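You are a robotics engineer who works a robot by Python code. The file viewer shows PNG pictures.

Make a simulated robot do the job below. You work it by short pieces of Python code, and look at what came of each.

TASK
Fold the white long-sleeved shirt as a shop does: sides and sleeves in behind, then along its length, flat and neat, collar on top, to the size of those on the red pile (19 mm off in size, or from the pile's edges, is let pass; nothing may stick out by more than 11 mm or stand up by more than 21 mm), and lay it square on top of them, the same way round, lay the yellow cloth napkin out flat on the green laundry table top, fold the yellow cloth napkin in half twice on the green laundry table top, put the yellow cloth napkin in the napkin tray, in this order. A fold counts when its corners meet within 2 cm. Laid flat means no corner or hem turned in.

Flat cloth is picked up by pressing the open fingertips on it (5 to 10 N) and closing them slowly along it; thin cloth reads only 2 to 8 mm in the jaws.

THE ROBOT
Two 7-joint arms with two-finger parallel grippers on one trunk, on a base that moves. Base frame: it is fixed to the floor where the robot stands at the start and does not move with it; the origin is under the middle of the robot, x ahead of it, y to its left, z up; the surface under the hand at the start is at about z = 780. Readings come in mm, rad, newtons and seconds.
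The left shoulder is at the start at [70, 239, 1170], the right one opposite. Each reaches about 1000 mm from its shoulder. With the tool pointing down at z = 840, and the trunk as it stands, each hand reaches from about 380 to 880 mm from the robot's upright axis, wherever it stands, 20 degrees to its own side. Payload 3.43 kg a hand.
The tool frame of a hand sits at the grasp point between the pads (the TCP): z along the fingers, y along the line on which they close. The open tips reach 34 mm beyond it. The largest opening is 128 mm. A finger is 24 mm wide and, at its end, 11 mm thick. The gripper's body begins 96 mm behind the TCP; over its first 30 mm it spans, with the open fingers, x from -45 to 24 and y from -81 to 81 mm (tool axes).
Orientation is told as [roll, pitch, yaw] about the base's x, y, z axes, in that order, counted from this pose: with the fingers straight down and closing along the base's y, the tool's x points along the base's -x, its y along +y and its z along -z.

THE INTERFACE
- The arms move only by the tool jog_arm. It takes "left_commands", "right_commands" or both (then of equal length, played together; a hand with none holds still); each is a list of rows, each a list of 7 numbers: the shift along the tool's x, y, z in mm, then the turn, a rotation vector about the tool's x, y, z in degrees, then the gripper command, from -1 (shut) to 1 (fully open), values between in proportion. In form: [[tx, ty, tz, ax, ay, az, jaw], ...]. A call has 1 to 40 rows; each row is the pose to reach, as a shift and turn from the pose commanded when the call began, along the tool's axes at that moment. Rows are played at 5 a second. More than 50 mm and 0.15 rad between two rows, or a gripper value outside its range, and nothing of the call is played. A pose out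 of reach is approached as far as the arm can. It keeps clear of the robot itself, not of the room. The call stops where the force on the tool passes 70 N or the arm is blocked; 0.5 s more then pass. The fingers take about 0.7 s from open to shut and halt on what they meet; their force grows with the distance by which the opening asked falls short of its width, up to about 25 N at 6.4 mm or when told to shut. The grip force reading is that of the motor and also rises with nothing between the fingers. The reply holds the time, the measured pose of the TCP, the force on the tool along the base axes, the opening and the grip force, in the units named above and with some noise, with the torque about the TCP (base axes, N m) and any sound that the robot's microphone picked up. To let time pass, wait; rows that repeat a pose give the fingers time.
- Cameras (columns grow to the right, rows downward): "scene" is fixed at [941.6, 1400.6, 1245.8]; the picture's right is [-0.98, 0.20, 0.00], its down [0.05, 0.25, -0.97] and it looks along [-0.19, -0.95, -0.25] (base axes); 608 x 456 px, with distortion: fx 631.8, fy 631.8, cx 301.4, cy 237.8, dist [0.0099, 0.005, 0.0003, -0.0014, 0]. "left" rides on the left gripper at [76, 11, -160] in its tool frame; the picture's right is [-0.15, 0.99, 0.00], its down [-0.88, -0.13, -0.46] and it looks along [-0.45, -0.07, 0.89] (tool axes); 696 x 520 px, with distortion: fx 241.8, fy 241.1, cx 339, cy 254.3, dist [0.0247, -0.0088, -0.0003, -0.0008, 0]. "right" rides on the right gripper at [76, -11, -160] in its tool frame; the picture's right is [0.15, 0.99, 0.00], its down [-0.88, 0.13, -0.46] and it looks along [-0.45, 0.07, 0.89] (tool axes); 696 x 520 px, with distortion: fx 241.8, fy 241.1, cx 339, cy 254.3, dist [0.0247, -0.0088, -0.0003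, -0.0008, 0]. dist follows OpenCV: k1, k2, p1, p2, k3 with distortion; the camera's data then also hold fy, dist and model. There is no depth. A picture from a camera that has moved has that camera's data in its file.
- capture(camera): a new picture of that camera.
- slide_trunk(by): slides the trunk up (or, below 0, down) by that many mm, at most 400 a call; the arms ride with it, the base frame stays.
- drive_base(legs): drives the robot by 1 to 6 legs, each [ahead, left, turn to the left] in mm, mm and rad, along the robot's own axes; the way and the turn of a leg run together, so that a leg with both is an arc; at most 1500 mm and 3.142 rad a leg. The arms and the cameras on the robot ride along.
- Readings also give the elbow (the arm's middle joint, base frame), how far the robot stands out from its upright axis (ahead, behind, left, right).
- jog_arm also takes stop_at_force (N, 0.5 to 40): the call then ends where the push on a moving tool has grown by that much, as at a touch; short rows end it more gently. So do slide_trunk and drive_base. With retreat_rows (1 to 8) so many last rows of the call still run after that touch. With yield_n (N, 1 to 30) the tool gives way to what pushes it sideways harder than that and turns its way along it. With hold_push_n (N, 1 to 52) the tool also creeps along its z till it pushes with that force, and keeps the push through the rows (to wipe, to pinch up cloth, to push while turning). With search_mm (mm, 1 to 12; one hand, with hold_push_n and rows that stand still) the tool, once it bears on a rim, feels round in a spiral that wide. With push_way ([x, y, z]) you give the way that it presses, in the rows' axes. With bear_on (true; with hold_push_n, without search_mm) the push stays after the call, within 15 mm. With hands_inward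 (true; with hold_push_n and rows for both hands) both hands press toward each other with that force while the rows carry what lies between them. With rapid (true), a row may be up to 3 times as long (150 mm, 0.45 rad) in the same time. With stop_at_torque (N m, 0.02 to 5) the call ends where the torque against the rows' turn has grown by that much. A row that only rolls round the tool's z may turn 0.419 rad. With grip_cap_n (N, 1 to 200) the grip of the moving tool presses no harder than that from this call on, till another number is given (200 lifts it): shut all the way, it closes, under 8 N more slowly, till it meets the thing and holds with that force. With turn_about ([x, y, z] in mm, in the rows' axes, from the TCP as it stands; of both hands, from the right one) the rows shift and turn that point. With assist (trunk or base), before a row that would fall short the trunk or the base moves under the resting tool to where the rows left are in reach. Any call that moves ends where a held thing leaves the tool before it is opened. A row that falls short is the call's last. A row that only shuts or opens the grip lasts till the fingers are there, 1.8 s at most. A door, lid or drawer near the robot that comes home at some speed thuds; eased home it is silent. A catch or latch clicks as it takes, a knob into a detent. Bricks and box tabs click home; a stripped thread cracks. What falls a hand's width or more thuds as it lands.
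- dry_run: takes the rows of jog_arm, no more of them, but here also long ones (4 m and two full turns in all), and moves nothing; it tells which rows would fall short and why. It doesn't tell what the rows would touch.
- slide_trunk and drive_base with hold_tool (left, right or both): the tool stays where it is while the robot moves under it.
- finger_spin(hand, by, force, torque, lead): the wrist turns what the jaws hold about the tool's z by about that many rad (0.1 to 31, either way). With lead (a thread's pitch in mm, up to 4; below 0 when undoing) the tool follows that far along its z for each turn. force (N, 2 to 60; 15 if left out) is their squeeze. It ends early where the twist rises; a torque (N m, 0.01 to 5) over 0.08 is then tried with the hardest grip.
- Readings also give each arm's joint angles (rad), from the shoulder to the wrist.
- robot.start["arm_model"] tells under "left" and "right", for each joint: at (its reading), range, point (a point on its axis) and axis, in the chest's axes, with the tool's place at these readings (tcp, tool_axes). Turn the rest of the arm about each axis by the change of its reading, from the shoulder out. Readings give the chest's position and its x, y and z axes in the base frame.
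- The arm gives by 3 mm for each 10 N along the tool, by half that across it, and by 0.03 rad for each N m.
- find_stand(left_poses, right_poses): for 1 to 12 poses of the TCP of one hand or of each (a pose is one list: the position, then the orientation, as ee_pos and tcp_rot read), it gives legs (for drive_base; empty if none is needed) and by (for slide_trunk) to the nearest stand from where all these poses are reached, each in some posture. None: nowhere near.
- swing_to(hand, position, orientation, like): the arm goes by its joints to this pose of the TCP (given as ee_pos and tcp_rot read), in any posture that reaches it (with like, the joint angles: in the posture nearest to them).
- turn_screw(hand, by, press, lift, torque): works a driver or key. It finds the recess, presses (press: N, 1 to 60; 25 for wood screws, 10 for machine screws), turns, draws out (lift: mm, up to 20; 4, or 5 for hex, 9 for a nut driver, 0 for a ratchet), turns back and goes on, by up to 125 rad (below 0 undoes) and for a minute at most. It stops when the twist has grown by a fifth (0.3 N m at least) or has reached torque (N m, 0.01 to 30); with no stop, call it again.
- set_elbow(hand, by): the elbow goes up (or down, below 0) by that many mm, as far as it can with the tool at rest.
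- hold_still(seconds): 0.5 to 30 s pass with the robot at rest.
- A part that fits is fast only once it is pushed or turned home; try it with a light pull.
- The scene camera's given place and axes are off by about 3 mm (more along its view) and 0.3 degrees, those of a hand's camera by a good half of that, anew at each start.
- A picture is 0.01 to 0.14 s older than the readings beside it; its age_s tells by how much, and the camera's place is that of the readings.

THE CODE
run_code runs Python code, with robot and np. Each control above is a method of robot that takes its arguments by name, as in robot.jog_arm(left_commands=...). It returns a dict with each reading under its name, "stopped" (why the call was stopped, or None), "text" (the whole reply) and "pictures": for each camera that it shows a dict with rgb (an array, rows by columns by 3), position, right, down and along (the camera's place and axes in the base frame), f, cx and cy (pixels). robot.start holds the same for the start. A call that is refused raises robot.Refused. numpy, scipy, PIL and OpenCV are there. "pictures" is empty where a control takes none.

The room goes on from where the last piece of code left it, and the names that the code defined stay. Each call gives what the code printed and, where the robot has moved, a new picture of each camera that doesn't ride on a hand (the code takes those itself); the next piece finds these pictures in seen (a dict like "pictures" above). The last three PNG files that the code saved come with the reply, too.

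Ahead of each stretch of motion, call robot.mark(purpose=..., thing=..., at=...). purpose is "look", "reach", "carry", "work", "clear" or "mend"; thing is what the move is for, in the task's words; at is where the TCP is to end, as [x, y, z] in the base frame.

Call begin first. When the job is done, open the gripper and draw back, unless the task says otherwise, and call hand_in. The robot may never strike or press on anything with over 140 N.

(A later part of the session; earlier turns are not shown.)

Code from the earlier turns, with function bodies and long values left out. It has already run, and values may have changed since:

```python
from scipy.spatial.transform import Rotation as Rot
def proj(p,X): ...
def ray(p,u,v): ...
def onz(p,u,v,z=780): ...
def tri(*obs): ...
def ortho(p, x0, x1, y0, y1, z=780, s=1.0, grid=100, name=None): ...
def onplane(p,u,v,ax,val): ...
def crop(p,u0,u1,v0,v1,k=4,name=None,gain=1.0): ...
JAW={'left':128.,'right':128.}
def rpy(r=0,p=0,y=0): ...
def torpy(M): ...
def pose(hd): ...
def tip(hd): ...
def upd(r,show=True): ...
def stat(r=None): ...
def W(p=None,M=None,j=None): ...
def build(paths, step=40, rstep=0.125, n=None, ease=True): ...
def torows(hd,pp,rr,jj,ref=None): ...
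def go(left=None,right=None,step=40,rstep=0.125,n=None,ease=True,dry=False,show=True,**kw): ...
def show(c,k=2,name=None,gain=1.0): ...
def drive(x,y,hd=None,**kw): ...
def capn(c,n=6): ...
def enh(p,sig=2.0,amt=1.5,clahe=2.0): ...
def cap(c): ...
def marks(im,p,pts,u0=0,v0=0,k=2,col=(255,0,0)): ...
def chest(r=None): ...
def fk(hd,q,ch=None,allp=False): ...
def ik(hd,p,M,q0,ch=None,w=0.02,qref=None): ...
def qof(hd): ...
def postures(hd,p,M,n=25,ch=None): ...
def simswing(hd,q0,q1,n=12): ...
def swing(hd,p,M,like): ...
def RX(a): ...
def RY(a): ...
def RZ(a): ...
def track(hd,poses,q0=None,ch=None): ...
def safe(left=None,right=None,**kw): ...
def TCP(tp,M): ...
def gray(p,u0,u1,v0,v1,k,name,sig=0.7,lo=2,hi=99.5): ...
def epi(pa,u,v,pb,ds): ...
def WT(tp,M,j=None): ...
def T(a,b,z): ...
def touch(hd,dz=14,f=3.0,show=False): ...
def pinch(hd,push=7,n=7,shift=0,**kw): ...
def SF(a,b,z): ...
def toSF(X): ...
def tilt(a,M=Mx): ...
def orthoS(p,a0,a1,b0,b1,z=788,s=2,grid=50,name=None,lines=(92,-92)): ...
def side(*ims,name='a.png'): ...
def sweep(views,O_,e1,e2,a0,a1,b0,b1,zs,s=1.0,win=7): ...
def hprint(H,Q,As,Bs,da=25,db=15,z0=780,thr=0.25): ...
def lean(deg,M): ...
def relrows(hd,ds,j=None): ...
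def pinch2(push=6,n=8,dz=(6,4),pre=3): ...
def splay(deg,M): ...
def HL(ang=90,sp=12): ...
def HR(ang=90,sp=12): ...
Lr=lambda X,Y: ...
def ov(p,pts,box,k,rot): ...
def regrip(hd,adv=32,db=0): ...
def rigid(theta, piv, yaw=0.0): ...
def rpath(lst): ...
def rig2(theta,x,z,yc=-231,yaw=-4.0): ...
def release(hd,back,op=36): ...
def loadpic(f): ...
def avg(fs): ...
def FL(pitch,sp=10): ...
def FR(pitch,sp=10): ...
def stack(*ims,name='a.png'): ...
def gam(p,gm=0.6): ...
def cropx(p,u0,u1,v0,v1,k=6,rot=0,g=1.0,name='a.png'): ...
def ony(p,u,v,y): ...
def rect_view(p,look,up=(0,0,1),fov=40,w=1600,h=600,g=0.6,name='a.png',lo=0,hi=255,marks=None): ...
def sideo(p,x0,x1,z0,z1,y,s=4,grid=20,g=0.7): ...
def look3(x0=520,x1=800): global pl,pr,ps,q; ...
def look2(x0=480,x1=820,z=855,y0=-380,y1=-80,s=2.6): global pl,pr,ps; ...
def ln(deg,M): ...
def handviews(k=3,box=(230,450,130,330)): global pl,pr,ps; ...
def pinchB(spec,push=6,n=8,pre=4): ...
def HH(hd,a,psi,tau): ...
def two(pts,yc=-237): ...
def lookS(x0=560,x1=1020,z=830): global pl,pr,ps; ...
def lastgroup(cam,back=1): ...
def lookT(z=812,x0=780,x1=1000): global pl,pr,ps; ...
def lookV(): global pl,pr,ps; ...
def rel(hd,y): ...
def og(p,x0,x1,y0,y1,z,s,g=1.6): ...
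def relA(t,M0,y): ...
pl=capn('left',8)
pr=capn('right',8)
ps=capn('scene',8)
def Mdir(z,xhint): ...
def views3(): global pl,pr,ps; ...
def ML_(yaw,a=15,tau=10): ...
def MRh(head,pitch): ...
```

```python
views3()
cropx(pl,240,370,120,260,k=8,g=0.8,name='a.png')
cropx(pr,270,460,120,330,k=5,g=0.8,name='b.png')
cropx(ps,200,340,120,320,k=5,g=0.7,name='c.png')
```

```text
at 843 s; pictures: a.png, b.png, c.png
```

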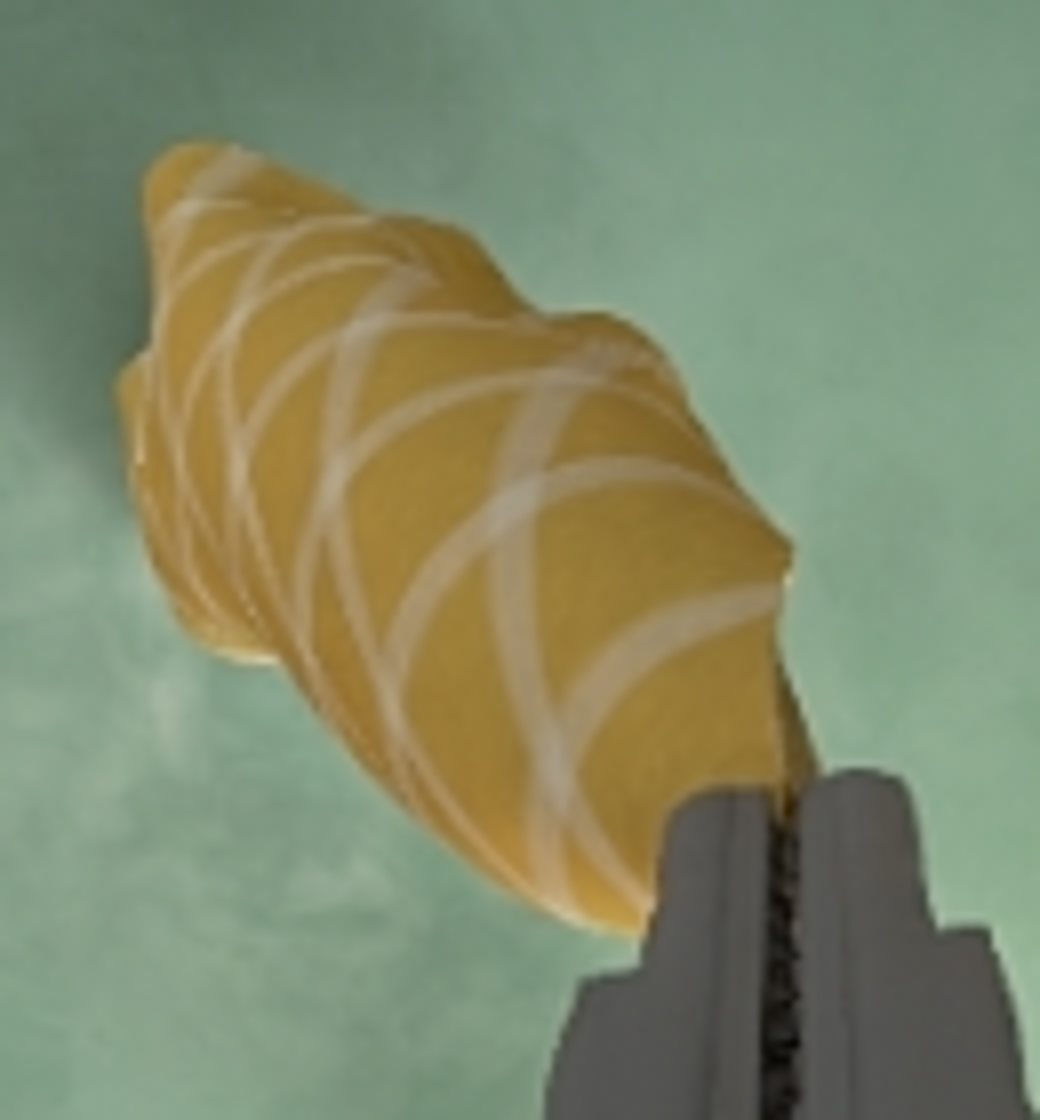

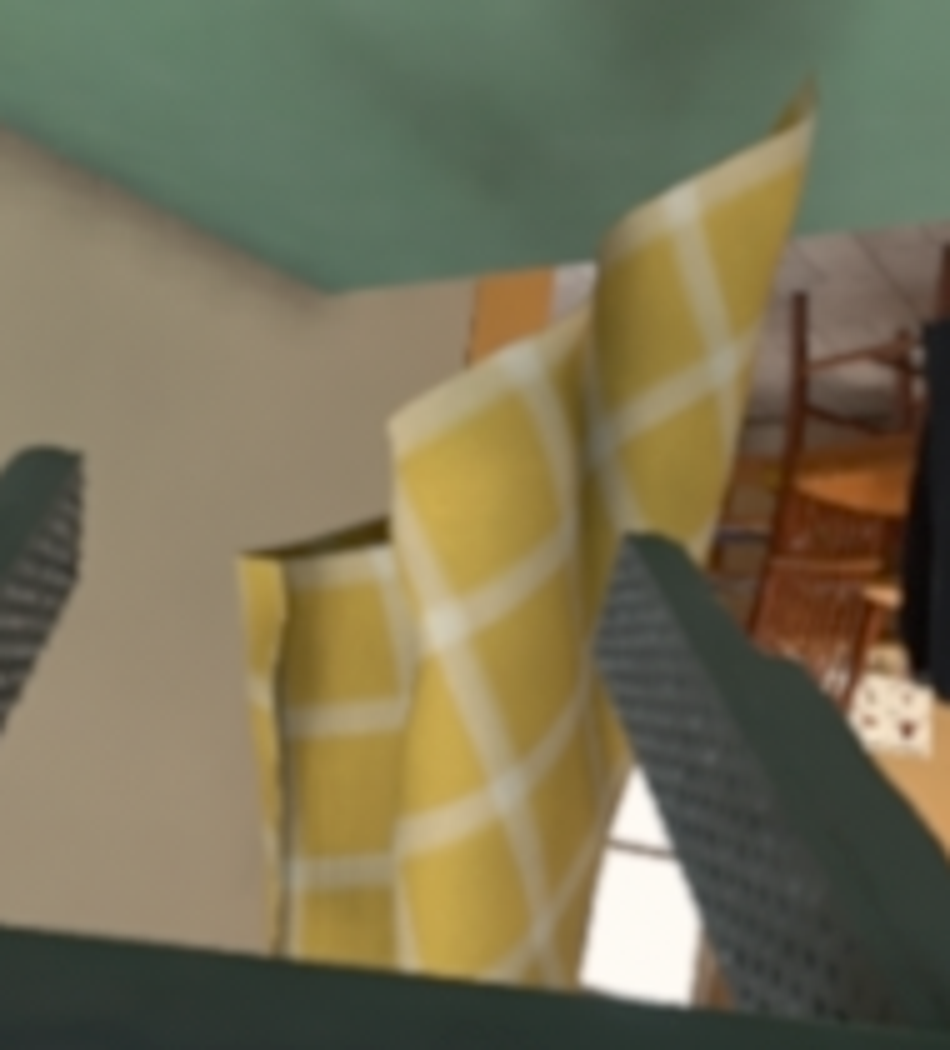

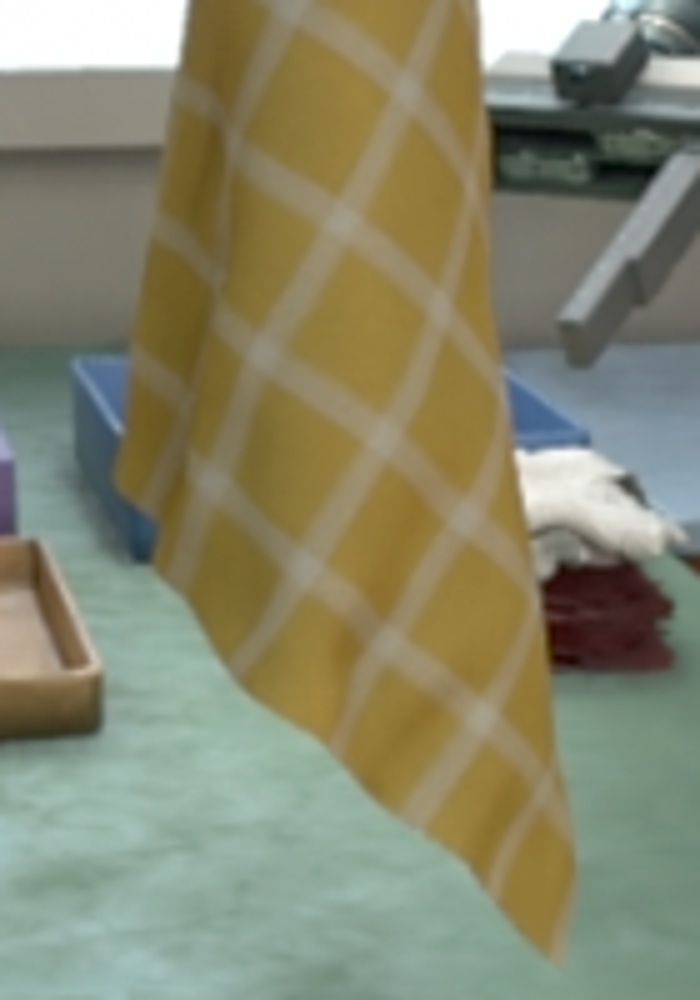

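```python
PR1,PL1,PS1=pr,pl,ps
print('bulge',tri((pr,318.2,231),(ps,223,218)))
print('B',tri((pr,432.5,134.5),(ps,312.5,313)))
for d in (290,310,330,350,370,390):
    X_=pr['position']+d*ray(pr,326,232)/np.linalg.norm(ray(pr,326,232)); print(d,X_.round(),proj(ps,X_).round(1),proj(pl,X_).round(1),np.linalg.norm(X_-tip('left')).round())
for d in (290,310,330,350):
    X_=pr['position']+d*ray(pr,348.5,205)/np.linalg.norm(ray(pr,348.5,205)); print('fold',d,X_.round(),proj(pl,X_).round(1),np.linalg.norm(X_-tip('left')).round())
print(pr['position'])
cropx(pr,305,365,195,320,k=9,g=0.7,name='a.png')
```

```text
bulge (array([857.2, 304.2, 998.2]), [array([ 0.4, -0.6]), array([-0.3, -0.5])])
B (array([707.6, 368.6, 830.9]), [array([-0.2,  0. ]), array([0.1, 0.1])])
290 [ 767.  216. 1010.] [265.6 199.4] [329.8 221.1] 383.0
310 [ 780.  231. 1008.] [260.2 202.1] [328.  213.1] 380.0
330 [ 793.  247. 1007.] [254.6 204.9] [326.1 204.9] 378.0
350 [ 805.  262. 1005.] [248.9 207.7] [324.2 196.5] 377.0
370 [ 818.  277. 1003.] [243.  210.7] [322.2 187.9] 377.0
390 [ 831.  292. 1001.] [236.9 213.7] [320.2 179. ] 378.0
fold 290 [746. 225. 976.] [318.6 222.4] 414.0
fold 310 [758. 241. 972.] [316.  214.8] 414.0
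fold 330 [769. 257. 967.] [313.3 207.2] 414.0
fold 350 [780. 273. 963.] [310.6 199.4] 415.0
[ 582.5   -6.3 1035.6]
at 843 s; pictures: a.png
```

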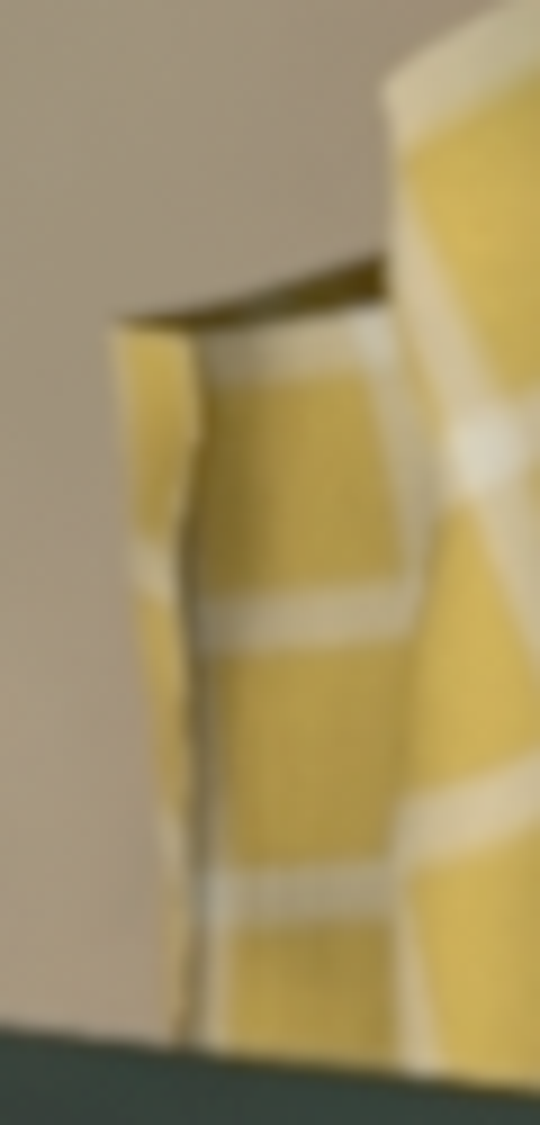

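```python
C_=np.array([822,282,1003.]); dH=np.array([np.cos(np.radians(52)),np.sin(np.radians(52)),0])
MRg=MRh(52,20)
robot.mark(purpose='reach',thing='yellow cloth napkin',at=(C_-78*dH+[0,0,25]).tolist())
r=safe(right=[WT(C_-48*dH+[0,0,14],MRg,26)],step=22)
print(tip('right'))
views3()
cropx(pr,270,420,150,330,k=6,g=0.8,name='b.png')
cropx(pl,240,400,120,260,k=7,g=0.8,name='a.png')
cropx(ps,200,340,120,320,k=5,g=0.7,name='c.png')
```

```text
dry 7 every row is in reach
t 845.6 stopped: None base [171.2, 137.0, -0.004] chestz 1412.5
  left [770.4, 347.4, 1404.2] [17.6, 2.0, -131.2] F [-0.1, 0.6, 0.1] open 1.6 gf 8.9 elb [561.4, 649.7, 1481.0]
  right [771.1, 217.5, 1026.3] [-0.1, -70.4, 52.0] F [-0.5, 0.3, -0.9] open 26.3 gf 0.1 elb [450.5, -243.9, 1062.9]
  > right joints allow a turn about the tool's z of: [2.269, -5.411]
[ 790.9  242.7 1014.9]
at 847 s; pictures: scene, b.png, a.png, c.png
```

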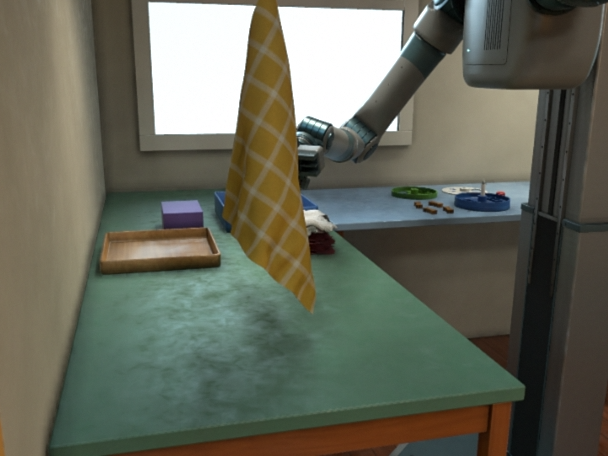

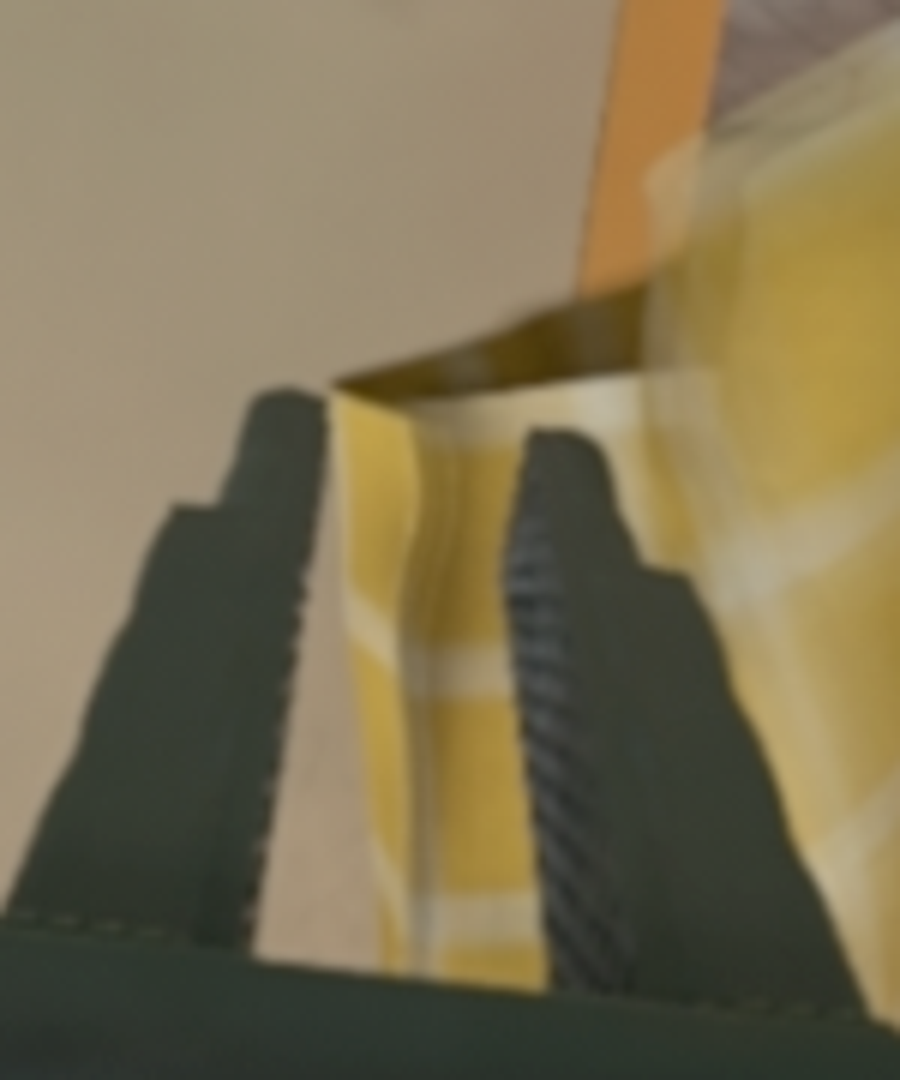

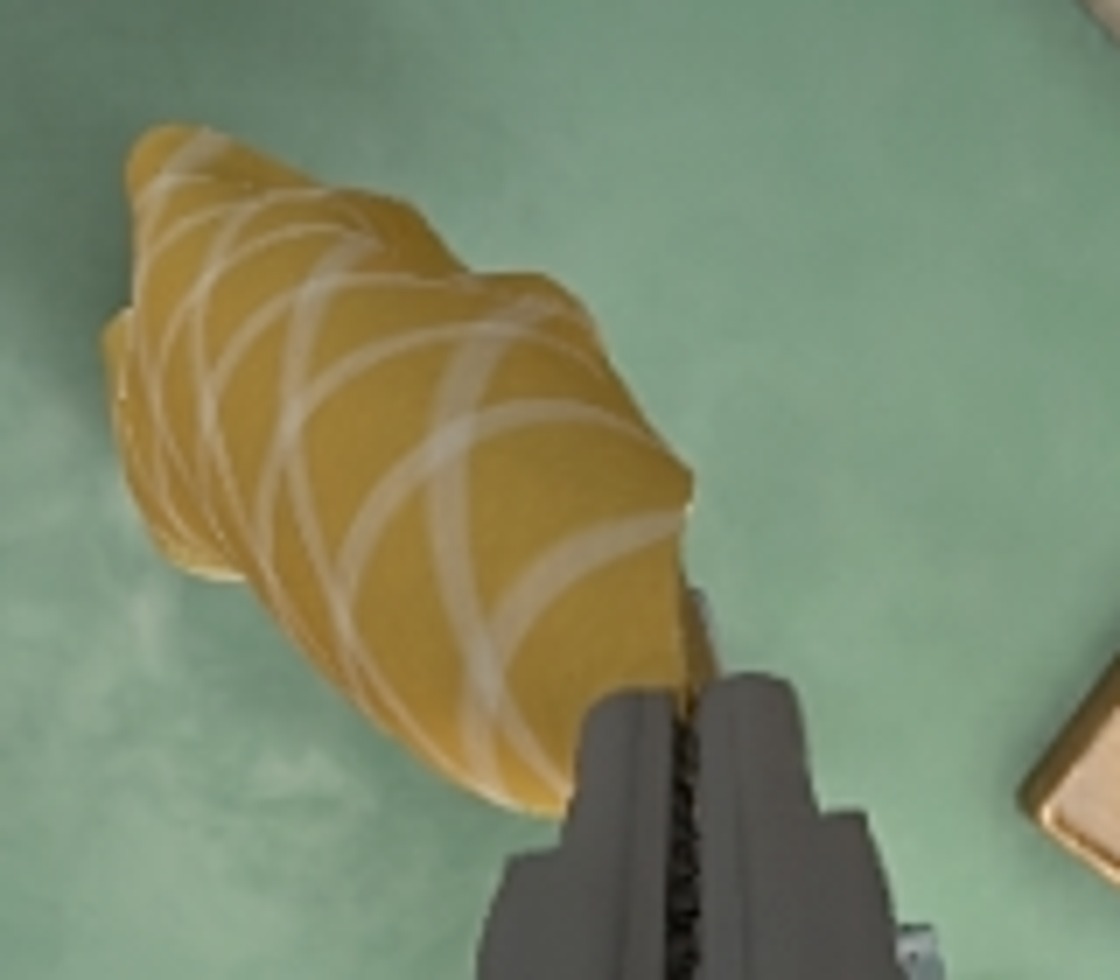

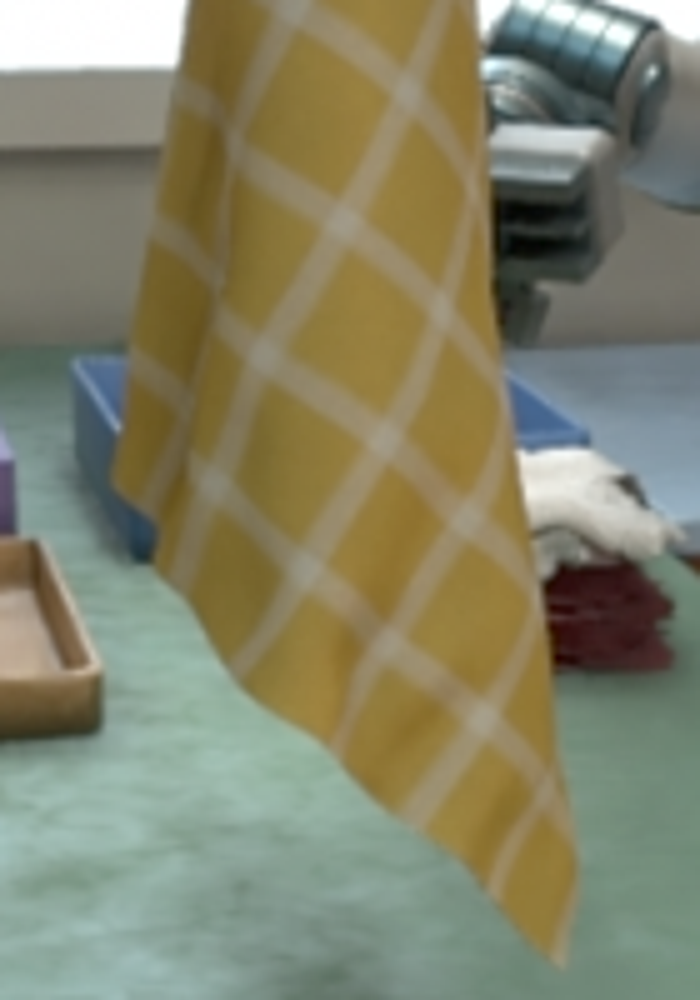

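```python
pr=capn('right',5)
cropx(pr,300,400,170,300,k=9,g=0.8,name='b.png')
print(pr['position'],PR1['position'])
print('bulge',tri((PR1,318.2,231),(pr,325.5,214)))
print('C',tri((PR1,326,232),(pr,337.5,217.5)))
```

```text
[ 672.4   72.2 1006.9] [ 582.5   -6.3 1035.6]
bulge (array([870.7, 319.1, 997.2]), [array([ 0.2, -0.2]), array([-0.3,  0.2])])
C (array([ 838.5,  302. , 1000.1]), [array([ 0.1, -0.1]), array([-0.2,  0.2])])
at 847 s; pictures: b.png
```

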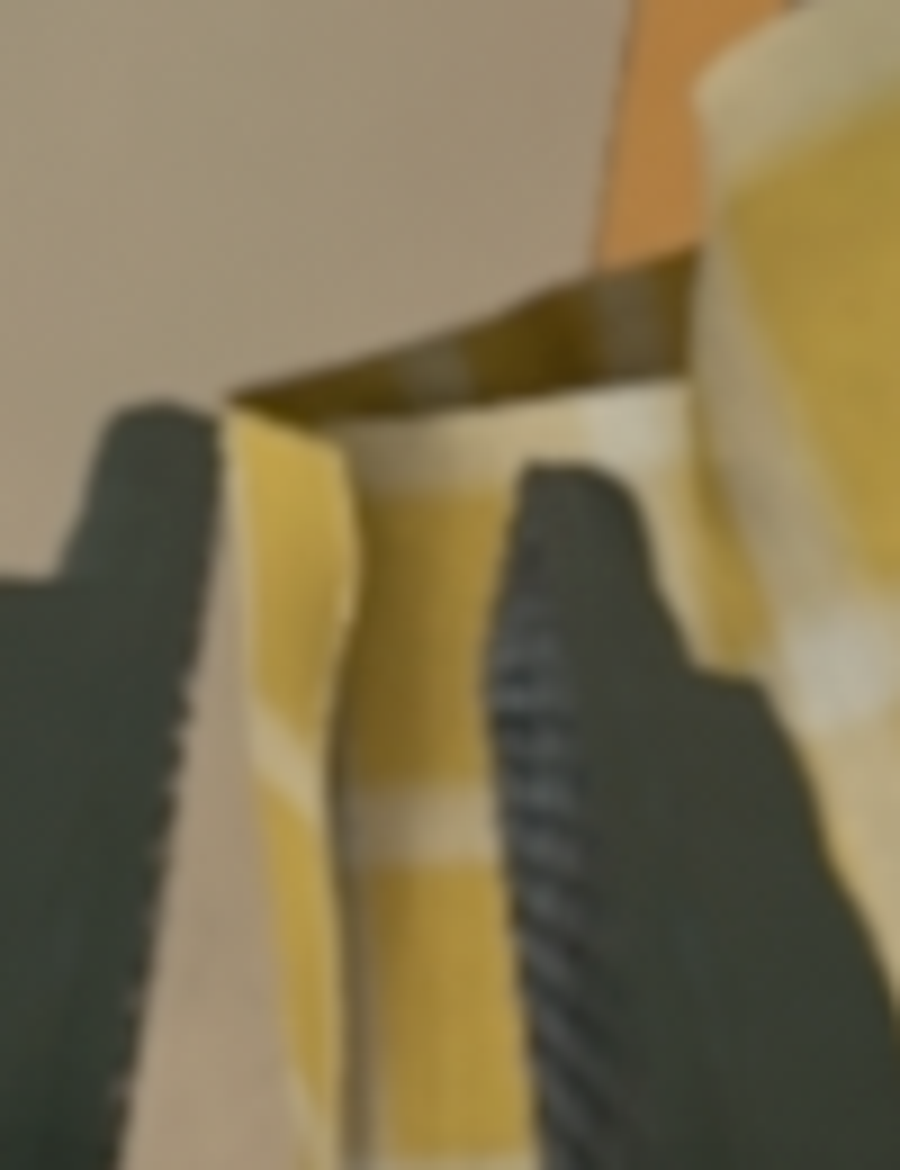

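```python
robot.mark(purpose='reach',thing='yellow cloth napkin',at=[823,282,1023])
r=go(right=[WT([843,307,1012],MRg,24)],step=14)
print(tip('right'))
views3()
cropx(pr,280,420,150,300,k=7,g=0.8,name='b.png')
cropx(pl,240,400,120,260,k=7,g=0.8,name='a.png')
cropx(ps,200,340,120,320,k=5,g=0.7,name='c.png')
```

```text
t 848.7 stopped: None base [171.2, 137.0, -0.004] chestz 1413.1
  left [770.4, 347.6, 1404.3] [17.6, 2.3, -131.2] F [0.5, 0.1, 0.4] open 1.6 gf 9.0 elb [561.4, 649.7, 1481.0]
  right [826.1, 283.0, 1025.6] [-0.3, -69.8, 52.3] F [0.5, 0.0, -0.3] open 24.2 gf 0.1 elb [501.8, -175.2, 1078.4]
  > right joints allow a turn about the tool's z of: [1.745, -5.585]
[ 845.7  308.2 1013.9]
at 853 s; pictures: scene, b.png, a.png, c.png
```

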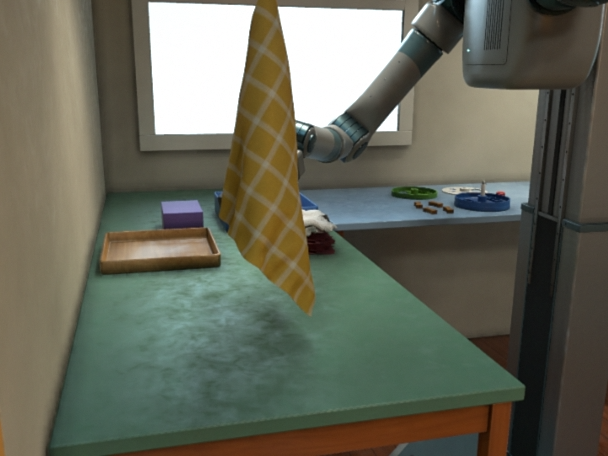

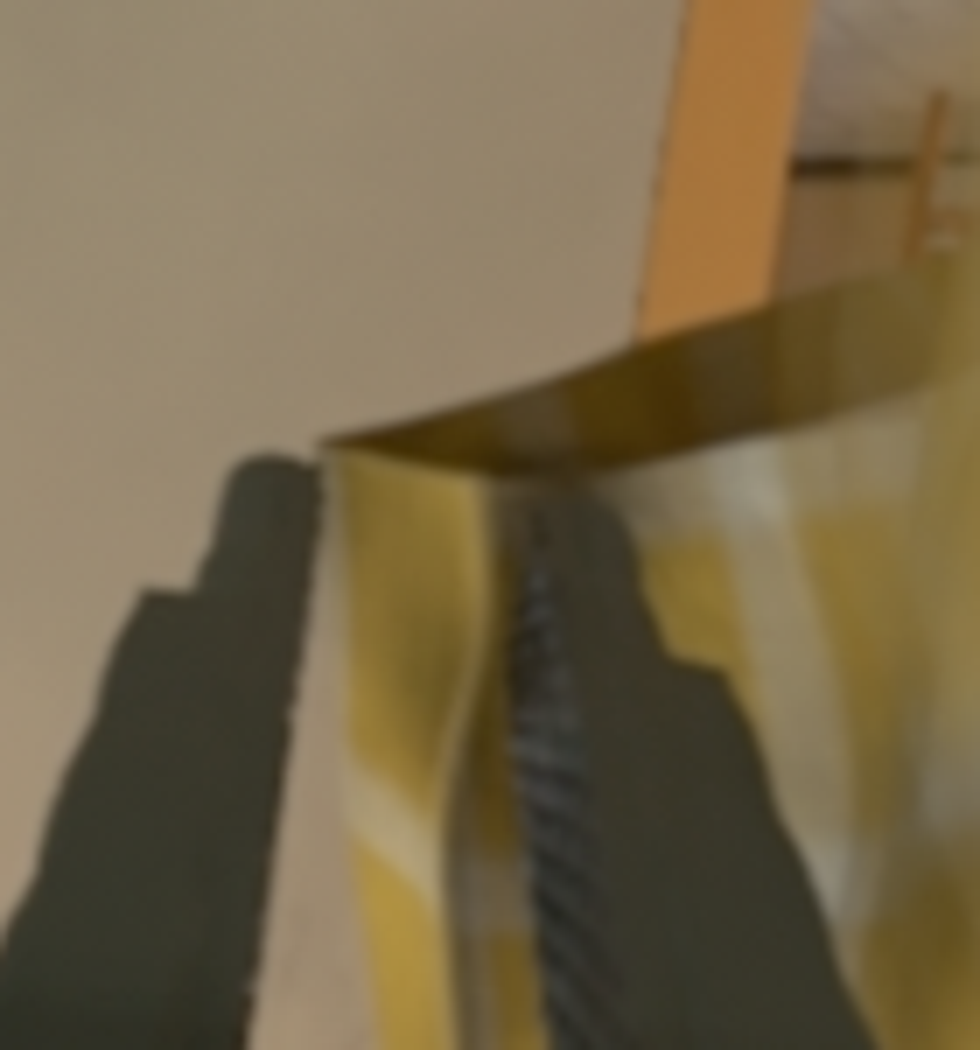

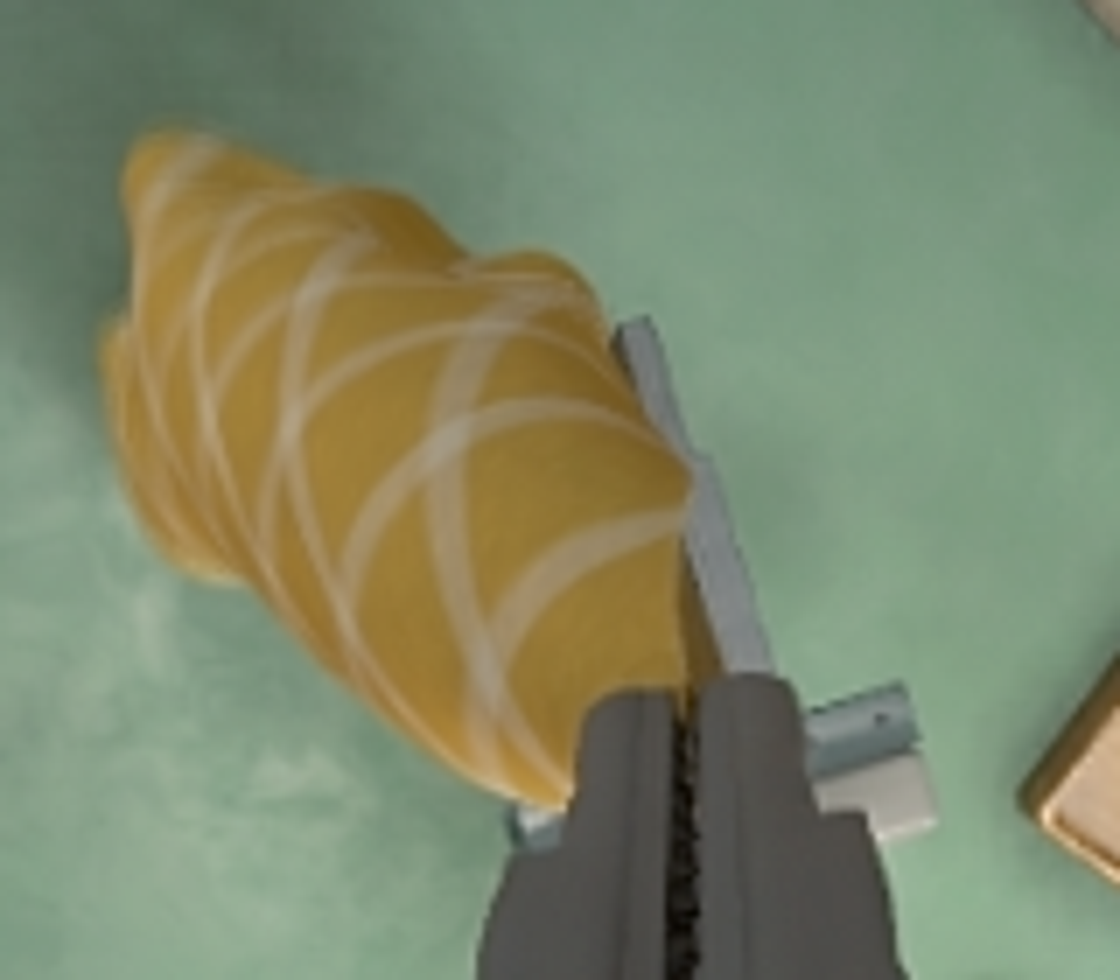

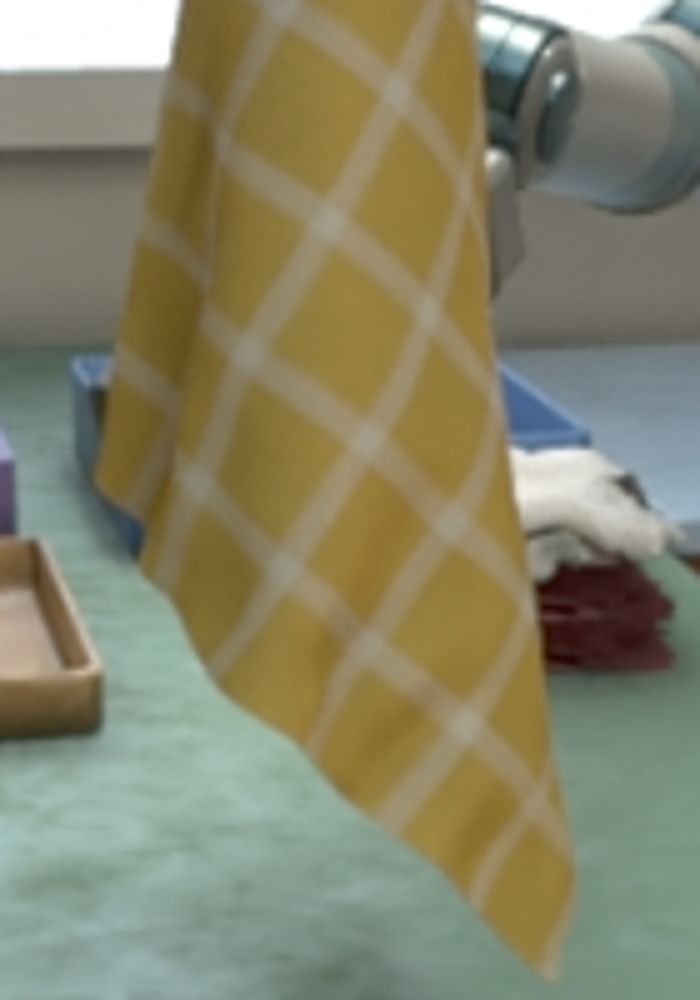

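```python
pr=capn('right',4); a=cropx(pr,280,420,150,300,k=6,g=0.8,name='tmp1.jpg')
robot.mark(purpose='reach',thing='yellow cloth napkin',at=[826,283,1025])
rows=[[0,0,0,0,0,0,j/64-1] for j in (16,8,0,0)]
upd(robot.jog_arm(right_commands=rows)); JAW['right']=0.
robot.mark(purpose='work',thing='yellow cloth napkin',at=[790,190,1060])
r=go(right=[WT([832,270,1020],MRh(54,22),0),WT([812,215,1040],MRh(60,28),0)],step=20)
views3()
side(a,cropx(pr,240,460,130,330,k=4,g=0.8,name='tmp2.jpg'),name='b.png')
cropx(ps,170,370,0,330,k=3,g=0.7,name='c.png')
```

```text
t 854.9 stopped: None base [171.2, 137.0, -0.004] chestz 1413.1
  left [770.5, 347.7, 1404.2] [17.6, 2.1, -131.2] F [-0.2, 0.2, -0.2] open 1.6 gf 9.6 elb [561.4, 649.7, 1481.0]
  right [826.1, 282.6, 1025.5] [0.5, -70.0, 51.6] F [-0.3, 0.4, -0.4] open 1.8 gf 25.0 elb [498.2, -176.2, 1078.4]
  > right joints allow a turn about the tool's z of: [1.745, -5.585]
t 857.2 stopped: None base [171.2, 137.0, -0.004] chestz 1410.5
  left [770.5, 347.3, 1404.3] [17.6, 2.2, -131.2] F [-0.5, -1.3, -0.8] open 1.6 gf 9.7 elb [564.5, 651.5, 1478.0]
  right [795.9, 189.2, 1054.9] [-0.3, -62.0, 60.1] F [-0.4, 0.5, -0.2] open 1.8 gf 25.1 elb [526.1, -289.5, 1151.7]
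  > right joints allow a turn about the tool's z of: [3.665, -5.585]
at 859 s; pictures: scene, a.png, b.png, c.png
```

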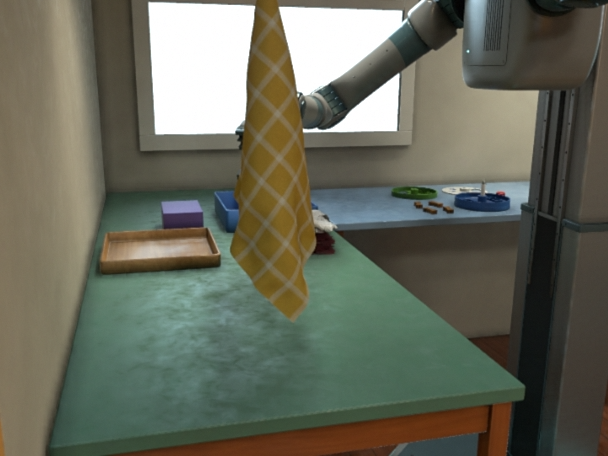

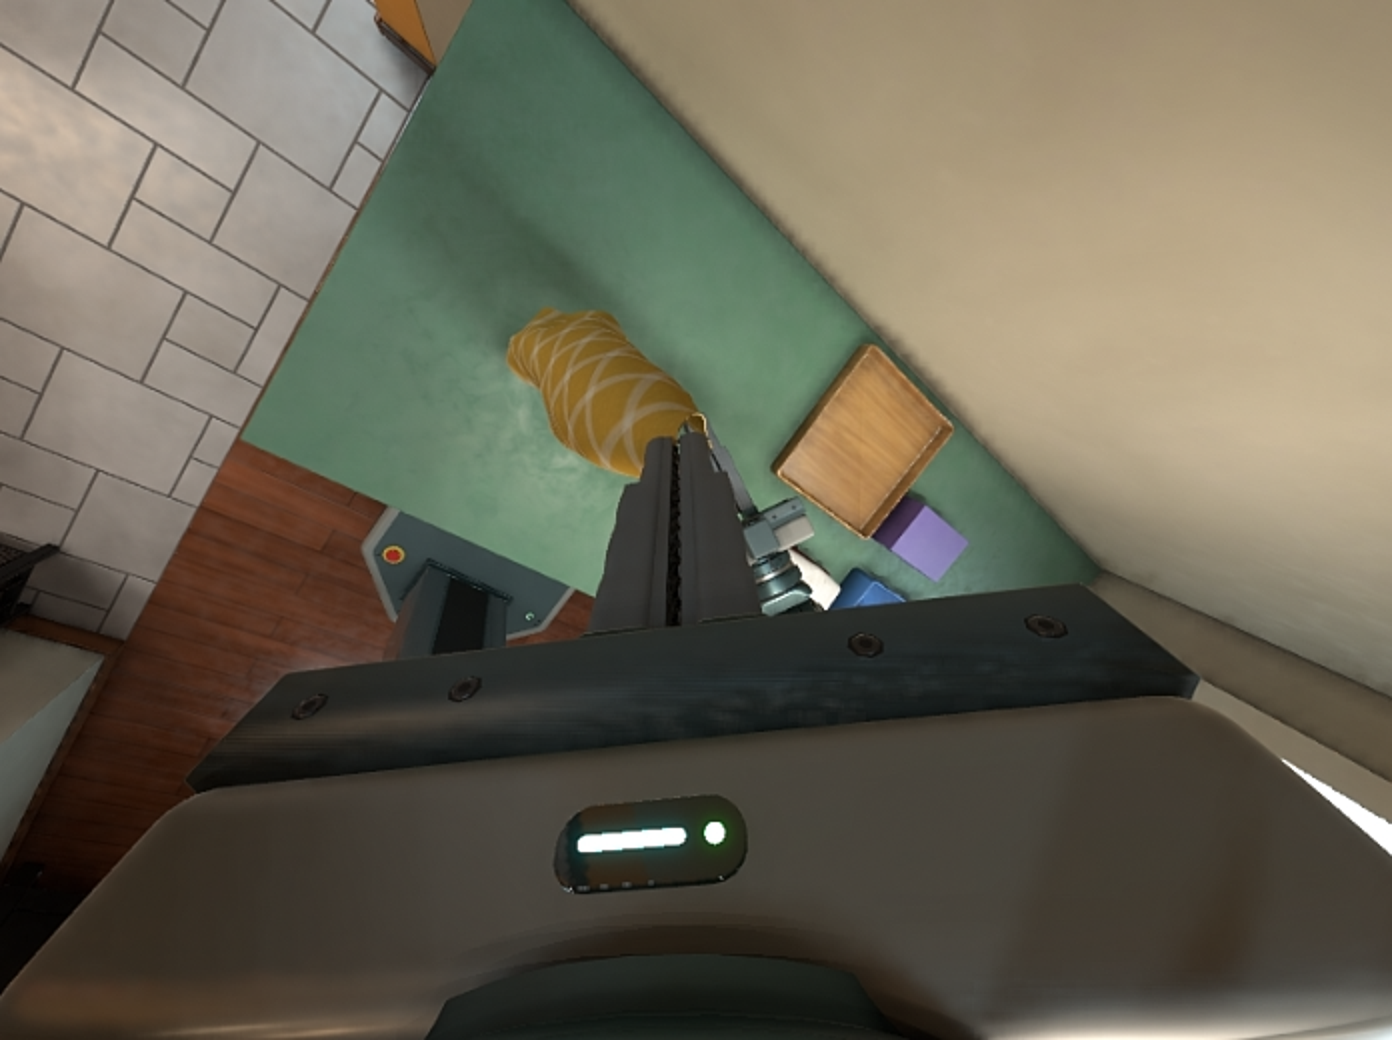

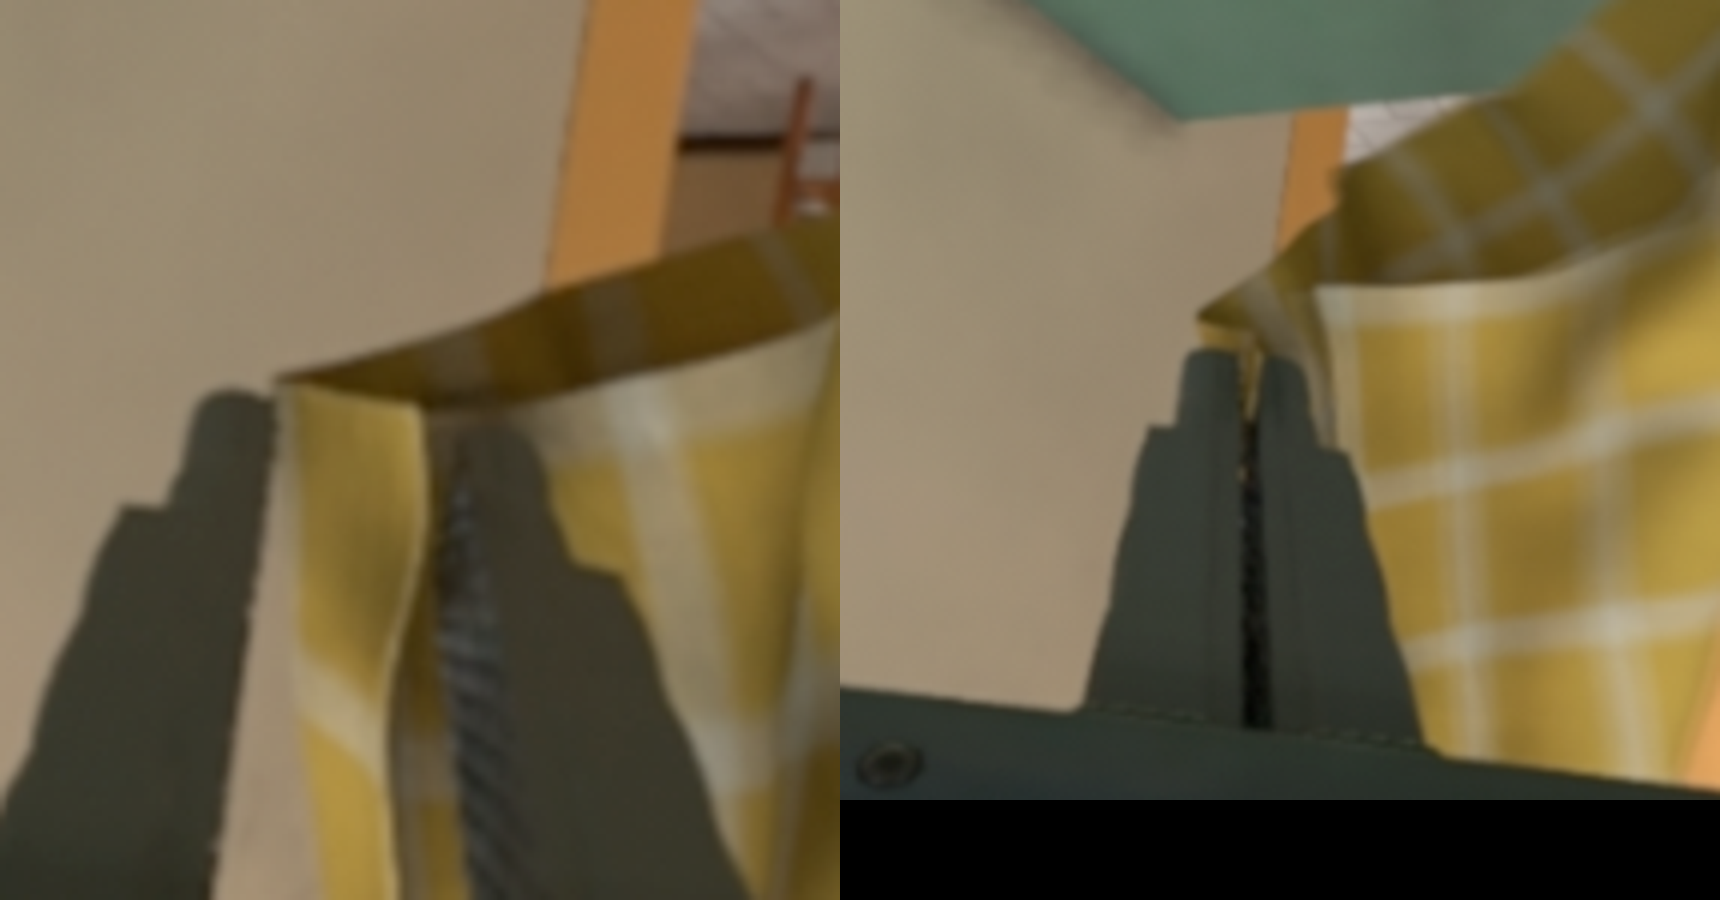

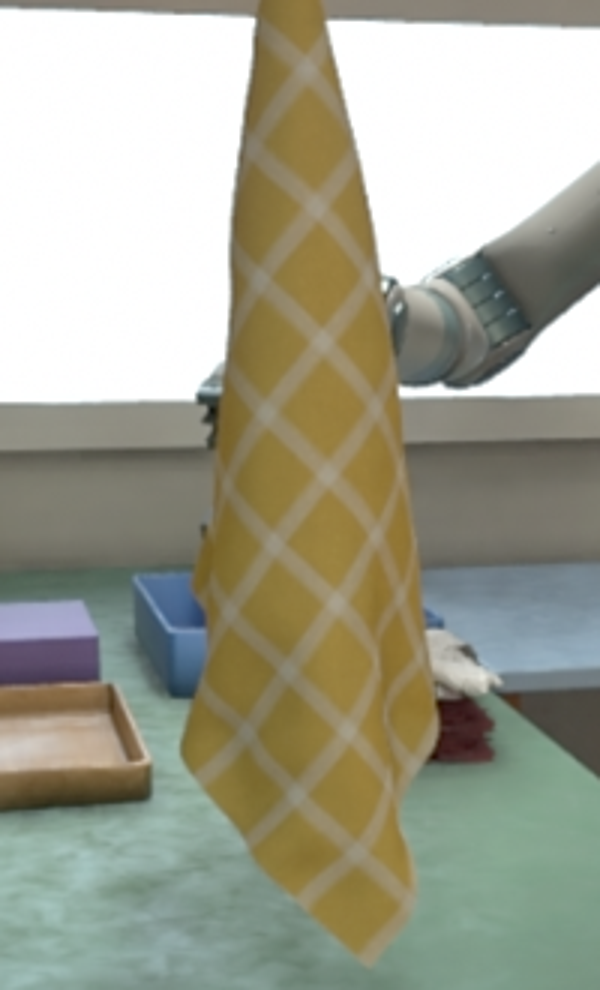

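```python
def MLt(yaw,a=10,tau=25): return ML_(yaw,a,tau)
L=[WT([772,350,1355],MLt(-85,14,14),0),WT([760,365,1320],MLt(-35,12,18),0),WT([745,378,1280],MLt(20,10,22),0),WT([740,380,1260],MLt(70,10,25),0)]
Rr=[WT([790,135,1085],MRh(68,42),0),WT([765,65,1160],MRh(76,58),0),WT([745,28,1230],HH('right',10,0,14),0),WT([740,22,1260],HH('right',10,0,5),0)]
for a,b in zip(L,Rr): print(np.linalg.norm((a[0]+34*a[1][:,2])-(b[0]+34*b[1][:,2])).round())
robot.mark(purpose='work',thing='yellow cloth napkin',at=[735,394,1290])
r=safe(left=L,right=Rr,step=25)
print(tip('left'),tip('right'),np.linalg.norm(tip('left')-tip('right')))
views3()
cropx(ps,200,400,0,330,k=3,g=0.7,name='c.png')
```

```text
346.0
340.0
354.0
358.0
dry 30 left hand would fall short: row 27, 28, 29, 30 (row 27: joint 7 at its end (1 is at the shoulder); short by 1.0 mm and 1.292 rad; another posture of the arm reaches the last pose; with assist the robot looks for a place from which the rows are in reach)
Traceback (most recent call last):
  File "code268", line 6, in <module>
    r=safe(left=L,right=Rr,step=25)
  File "code28", line 5, in safe
    if 'every row is in reach' not in r['text']: raise RuntimeError('not in reach')
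                                                 ^^^^^^^^^^^^^^^^^^^^^^^^^^^^^^^^^^
RuntimeError: not in reach
at 859 s; pictures: scene
```

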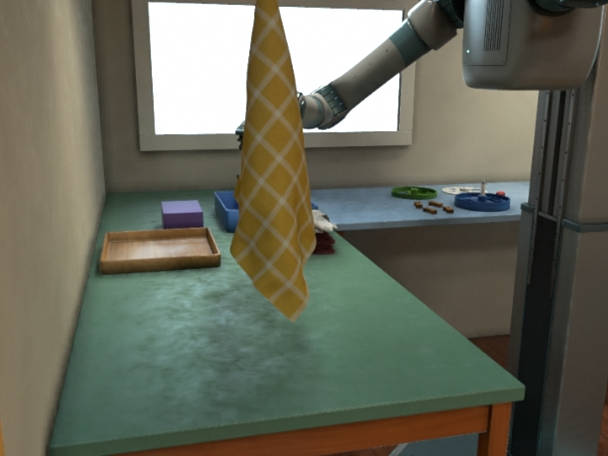

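```python
def CM(yaw,head,lean_):
    # start from fingers down at this yaw, then lean the fingers toward the heading
    h=np.radians(head); return Rot.from_rotvec(np.radians(lean_)*np.array([np.sin(h),-np.cos(h),0])).as_matrix()@rpy(0,0,yaw)
print(CM(45,-45,30).round(2))
L=[WT([785,350,1355],MLt(-88,15,14),0),WT([795,365,1320],MLt(-45,16,18),0),WT([805,378,1280],MLt(0,18,20),0),WT([810,380,1260],CM(40,-45,30),0)]
Rr=[WT([805,135,1085],MRh(68,42),0),WT([805,60,1160],MRh(76,58),0),WT([808,28,1230],HH('right',15,0,14),0),WT([810,22,1260],HH('right',20,0,5),0)]
for a,b in zip(L,Rr): print(np.linalg.norm((a[0]+34*a[1][:,2])-(b[0]+34*b[1][:,2])).round())
robot.mark(purpose='work',thing='yellow cloth napkin',at=[798,392,1290])
r=safe(left=L,right=Rr,step=25)
print(tip('left'),tip('right'),np.linalg.norm(tip('left')-tip('right')))
views3()
cropx(ps,170,370,0,330,k=3,g=0.7,name='c.png')
```

```text
[[-0.71 -0.61  0.35]
 [-0.71  0.61 -0.35]
 [-0.   -0.5  -0.87]]
346.0
345.0
354.0
358.0
dry 26 every row is in reach
t 864.4 stopped: None base [171.2, 137.0, -0.004] chestz 1411.4
  left [798.2, 390.9, 1292.0] [-30.1, -2.5, 40.9] F [-0.2, -1.0, 0.0] open 1.6 gf 8.6 elb [496.6, 719.2, 1405.7]
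  right [799.9, 19.3, 1294.6] [-19.9, -4.5, 92.0] F [0.2, 2.9, -0.1] open 1.8 gf 24.9 elb [609.3, -317.6, 1460.7]
  > left joints allow a turn about the tool's z of: [4.538, -1.222]
  > right joints allow a turn about the tool's z of: [3.316, -2.618]
[ 810.4  378.8 1262.6] [ 811.4   22.2 1262.7] 356.6014161497399
at 865 s; pictures: scene, a.png, b.png, c.png
```

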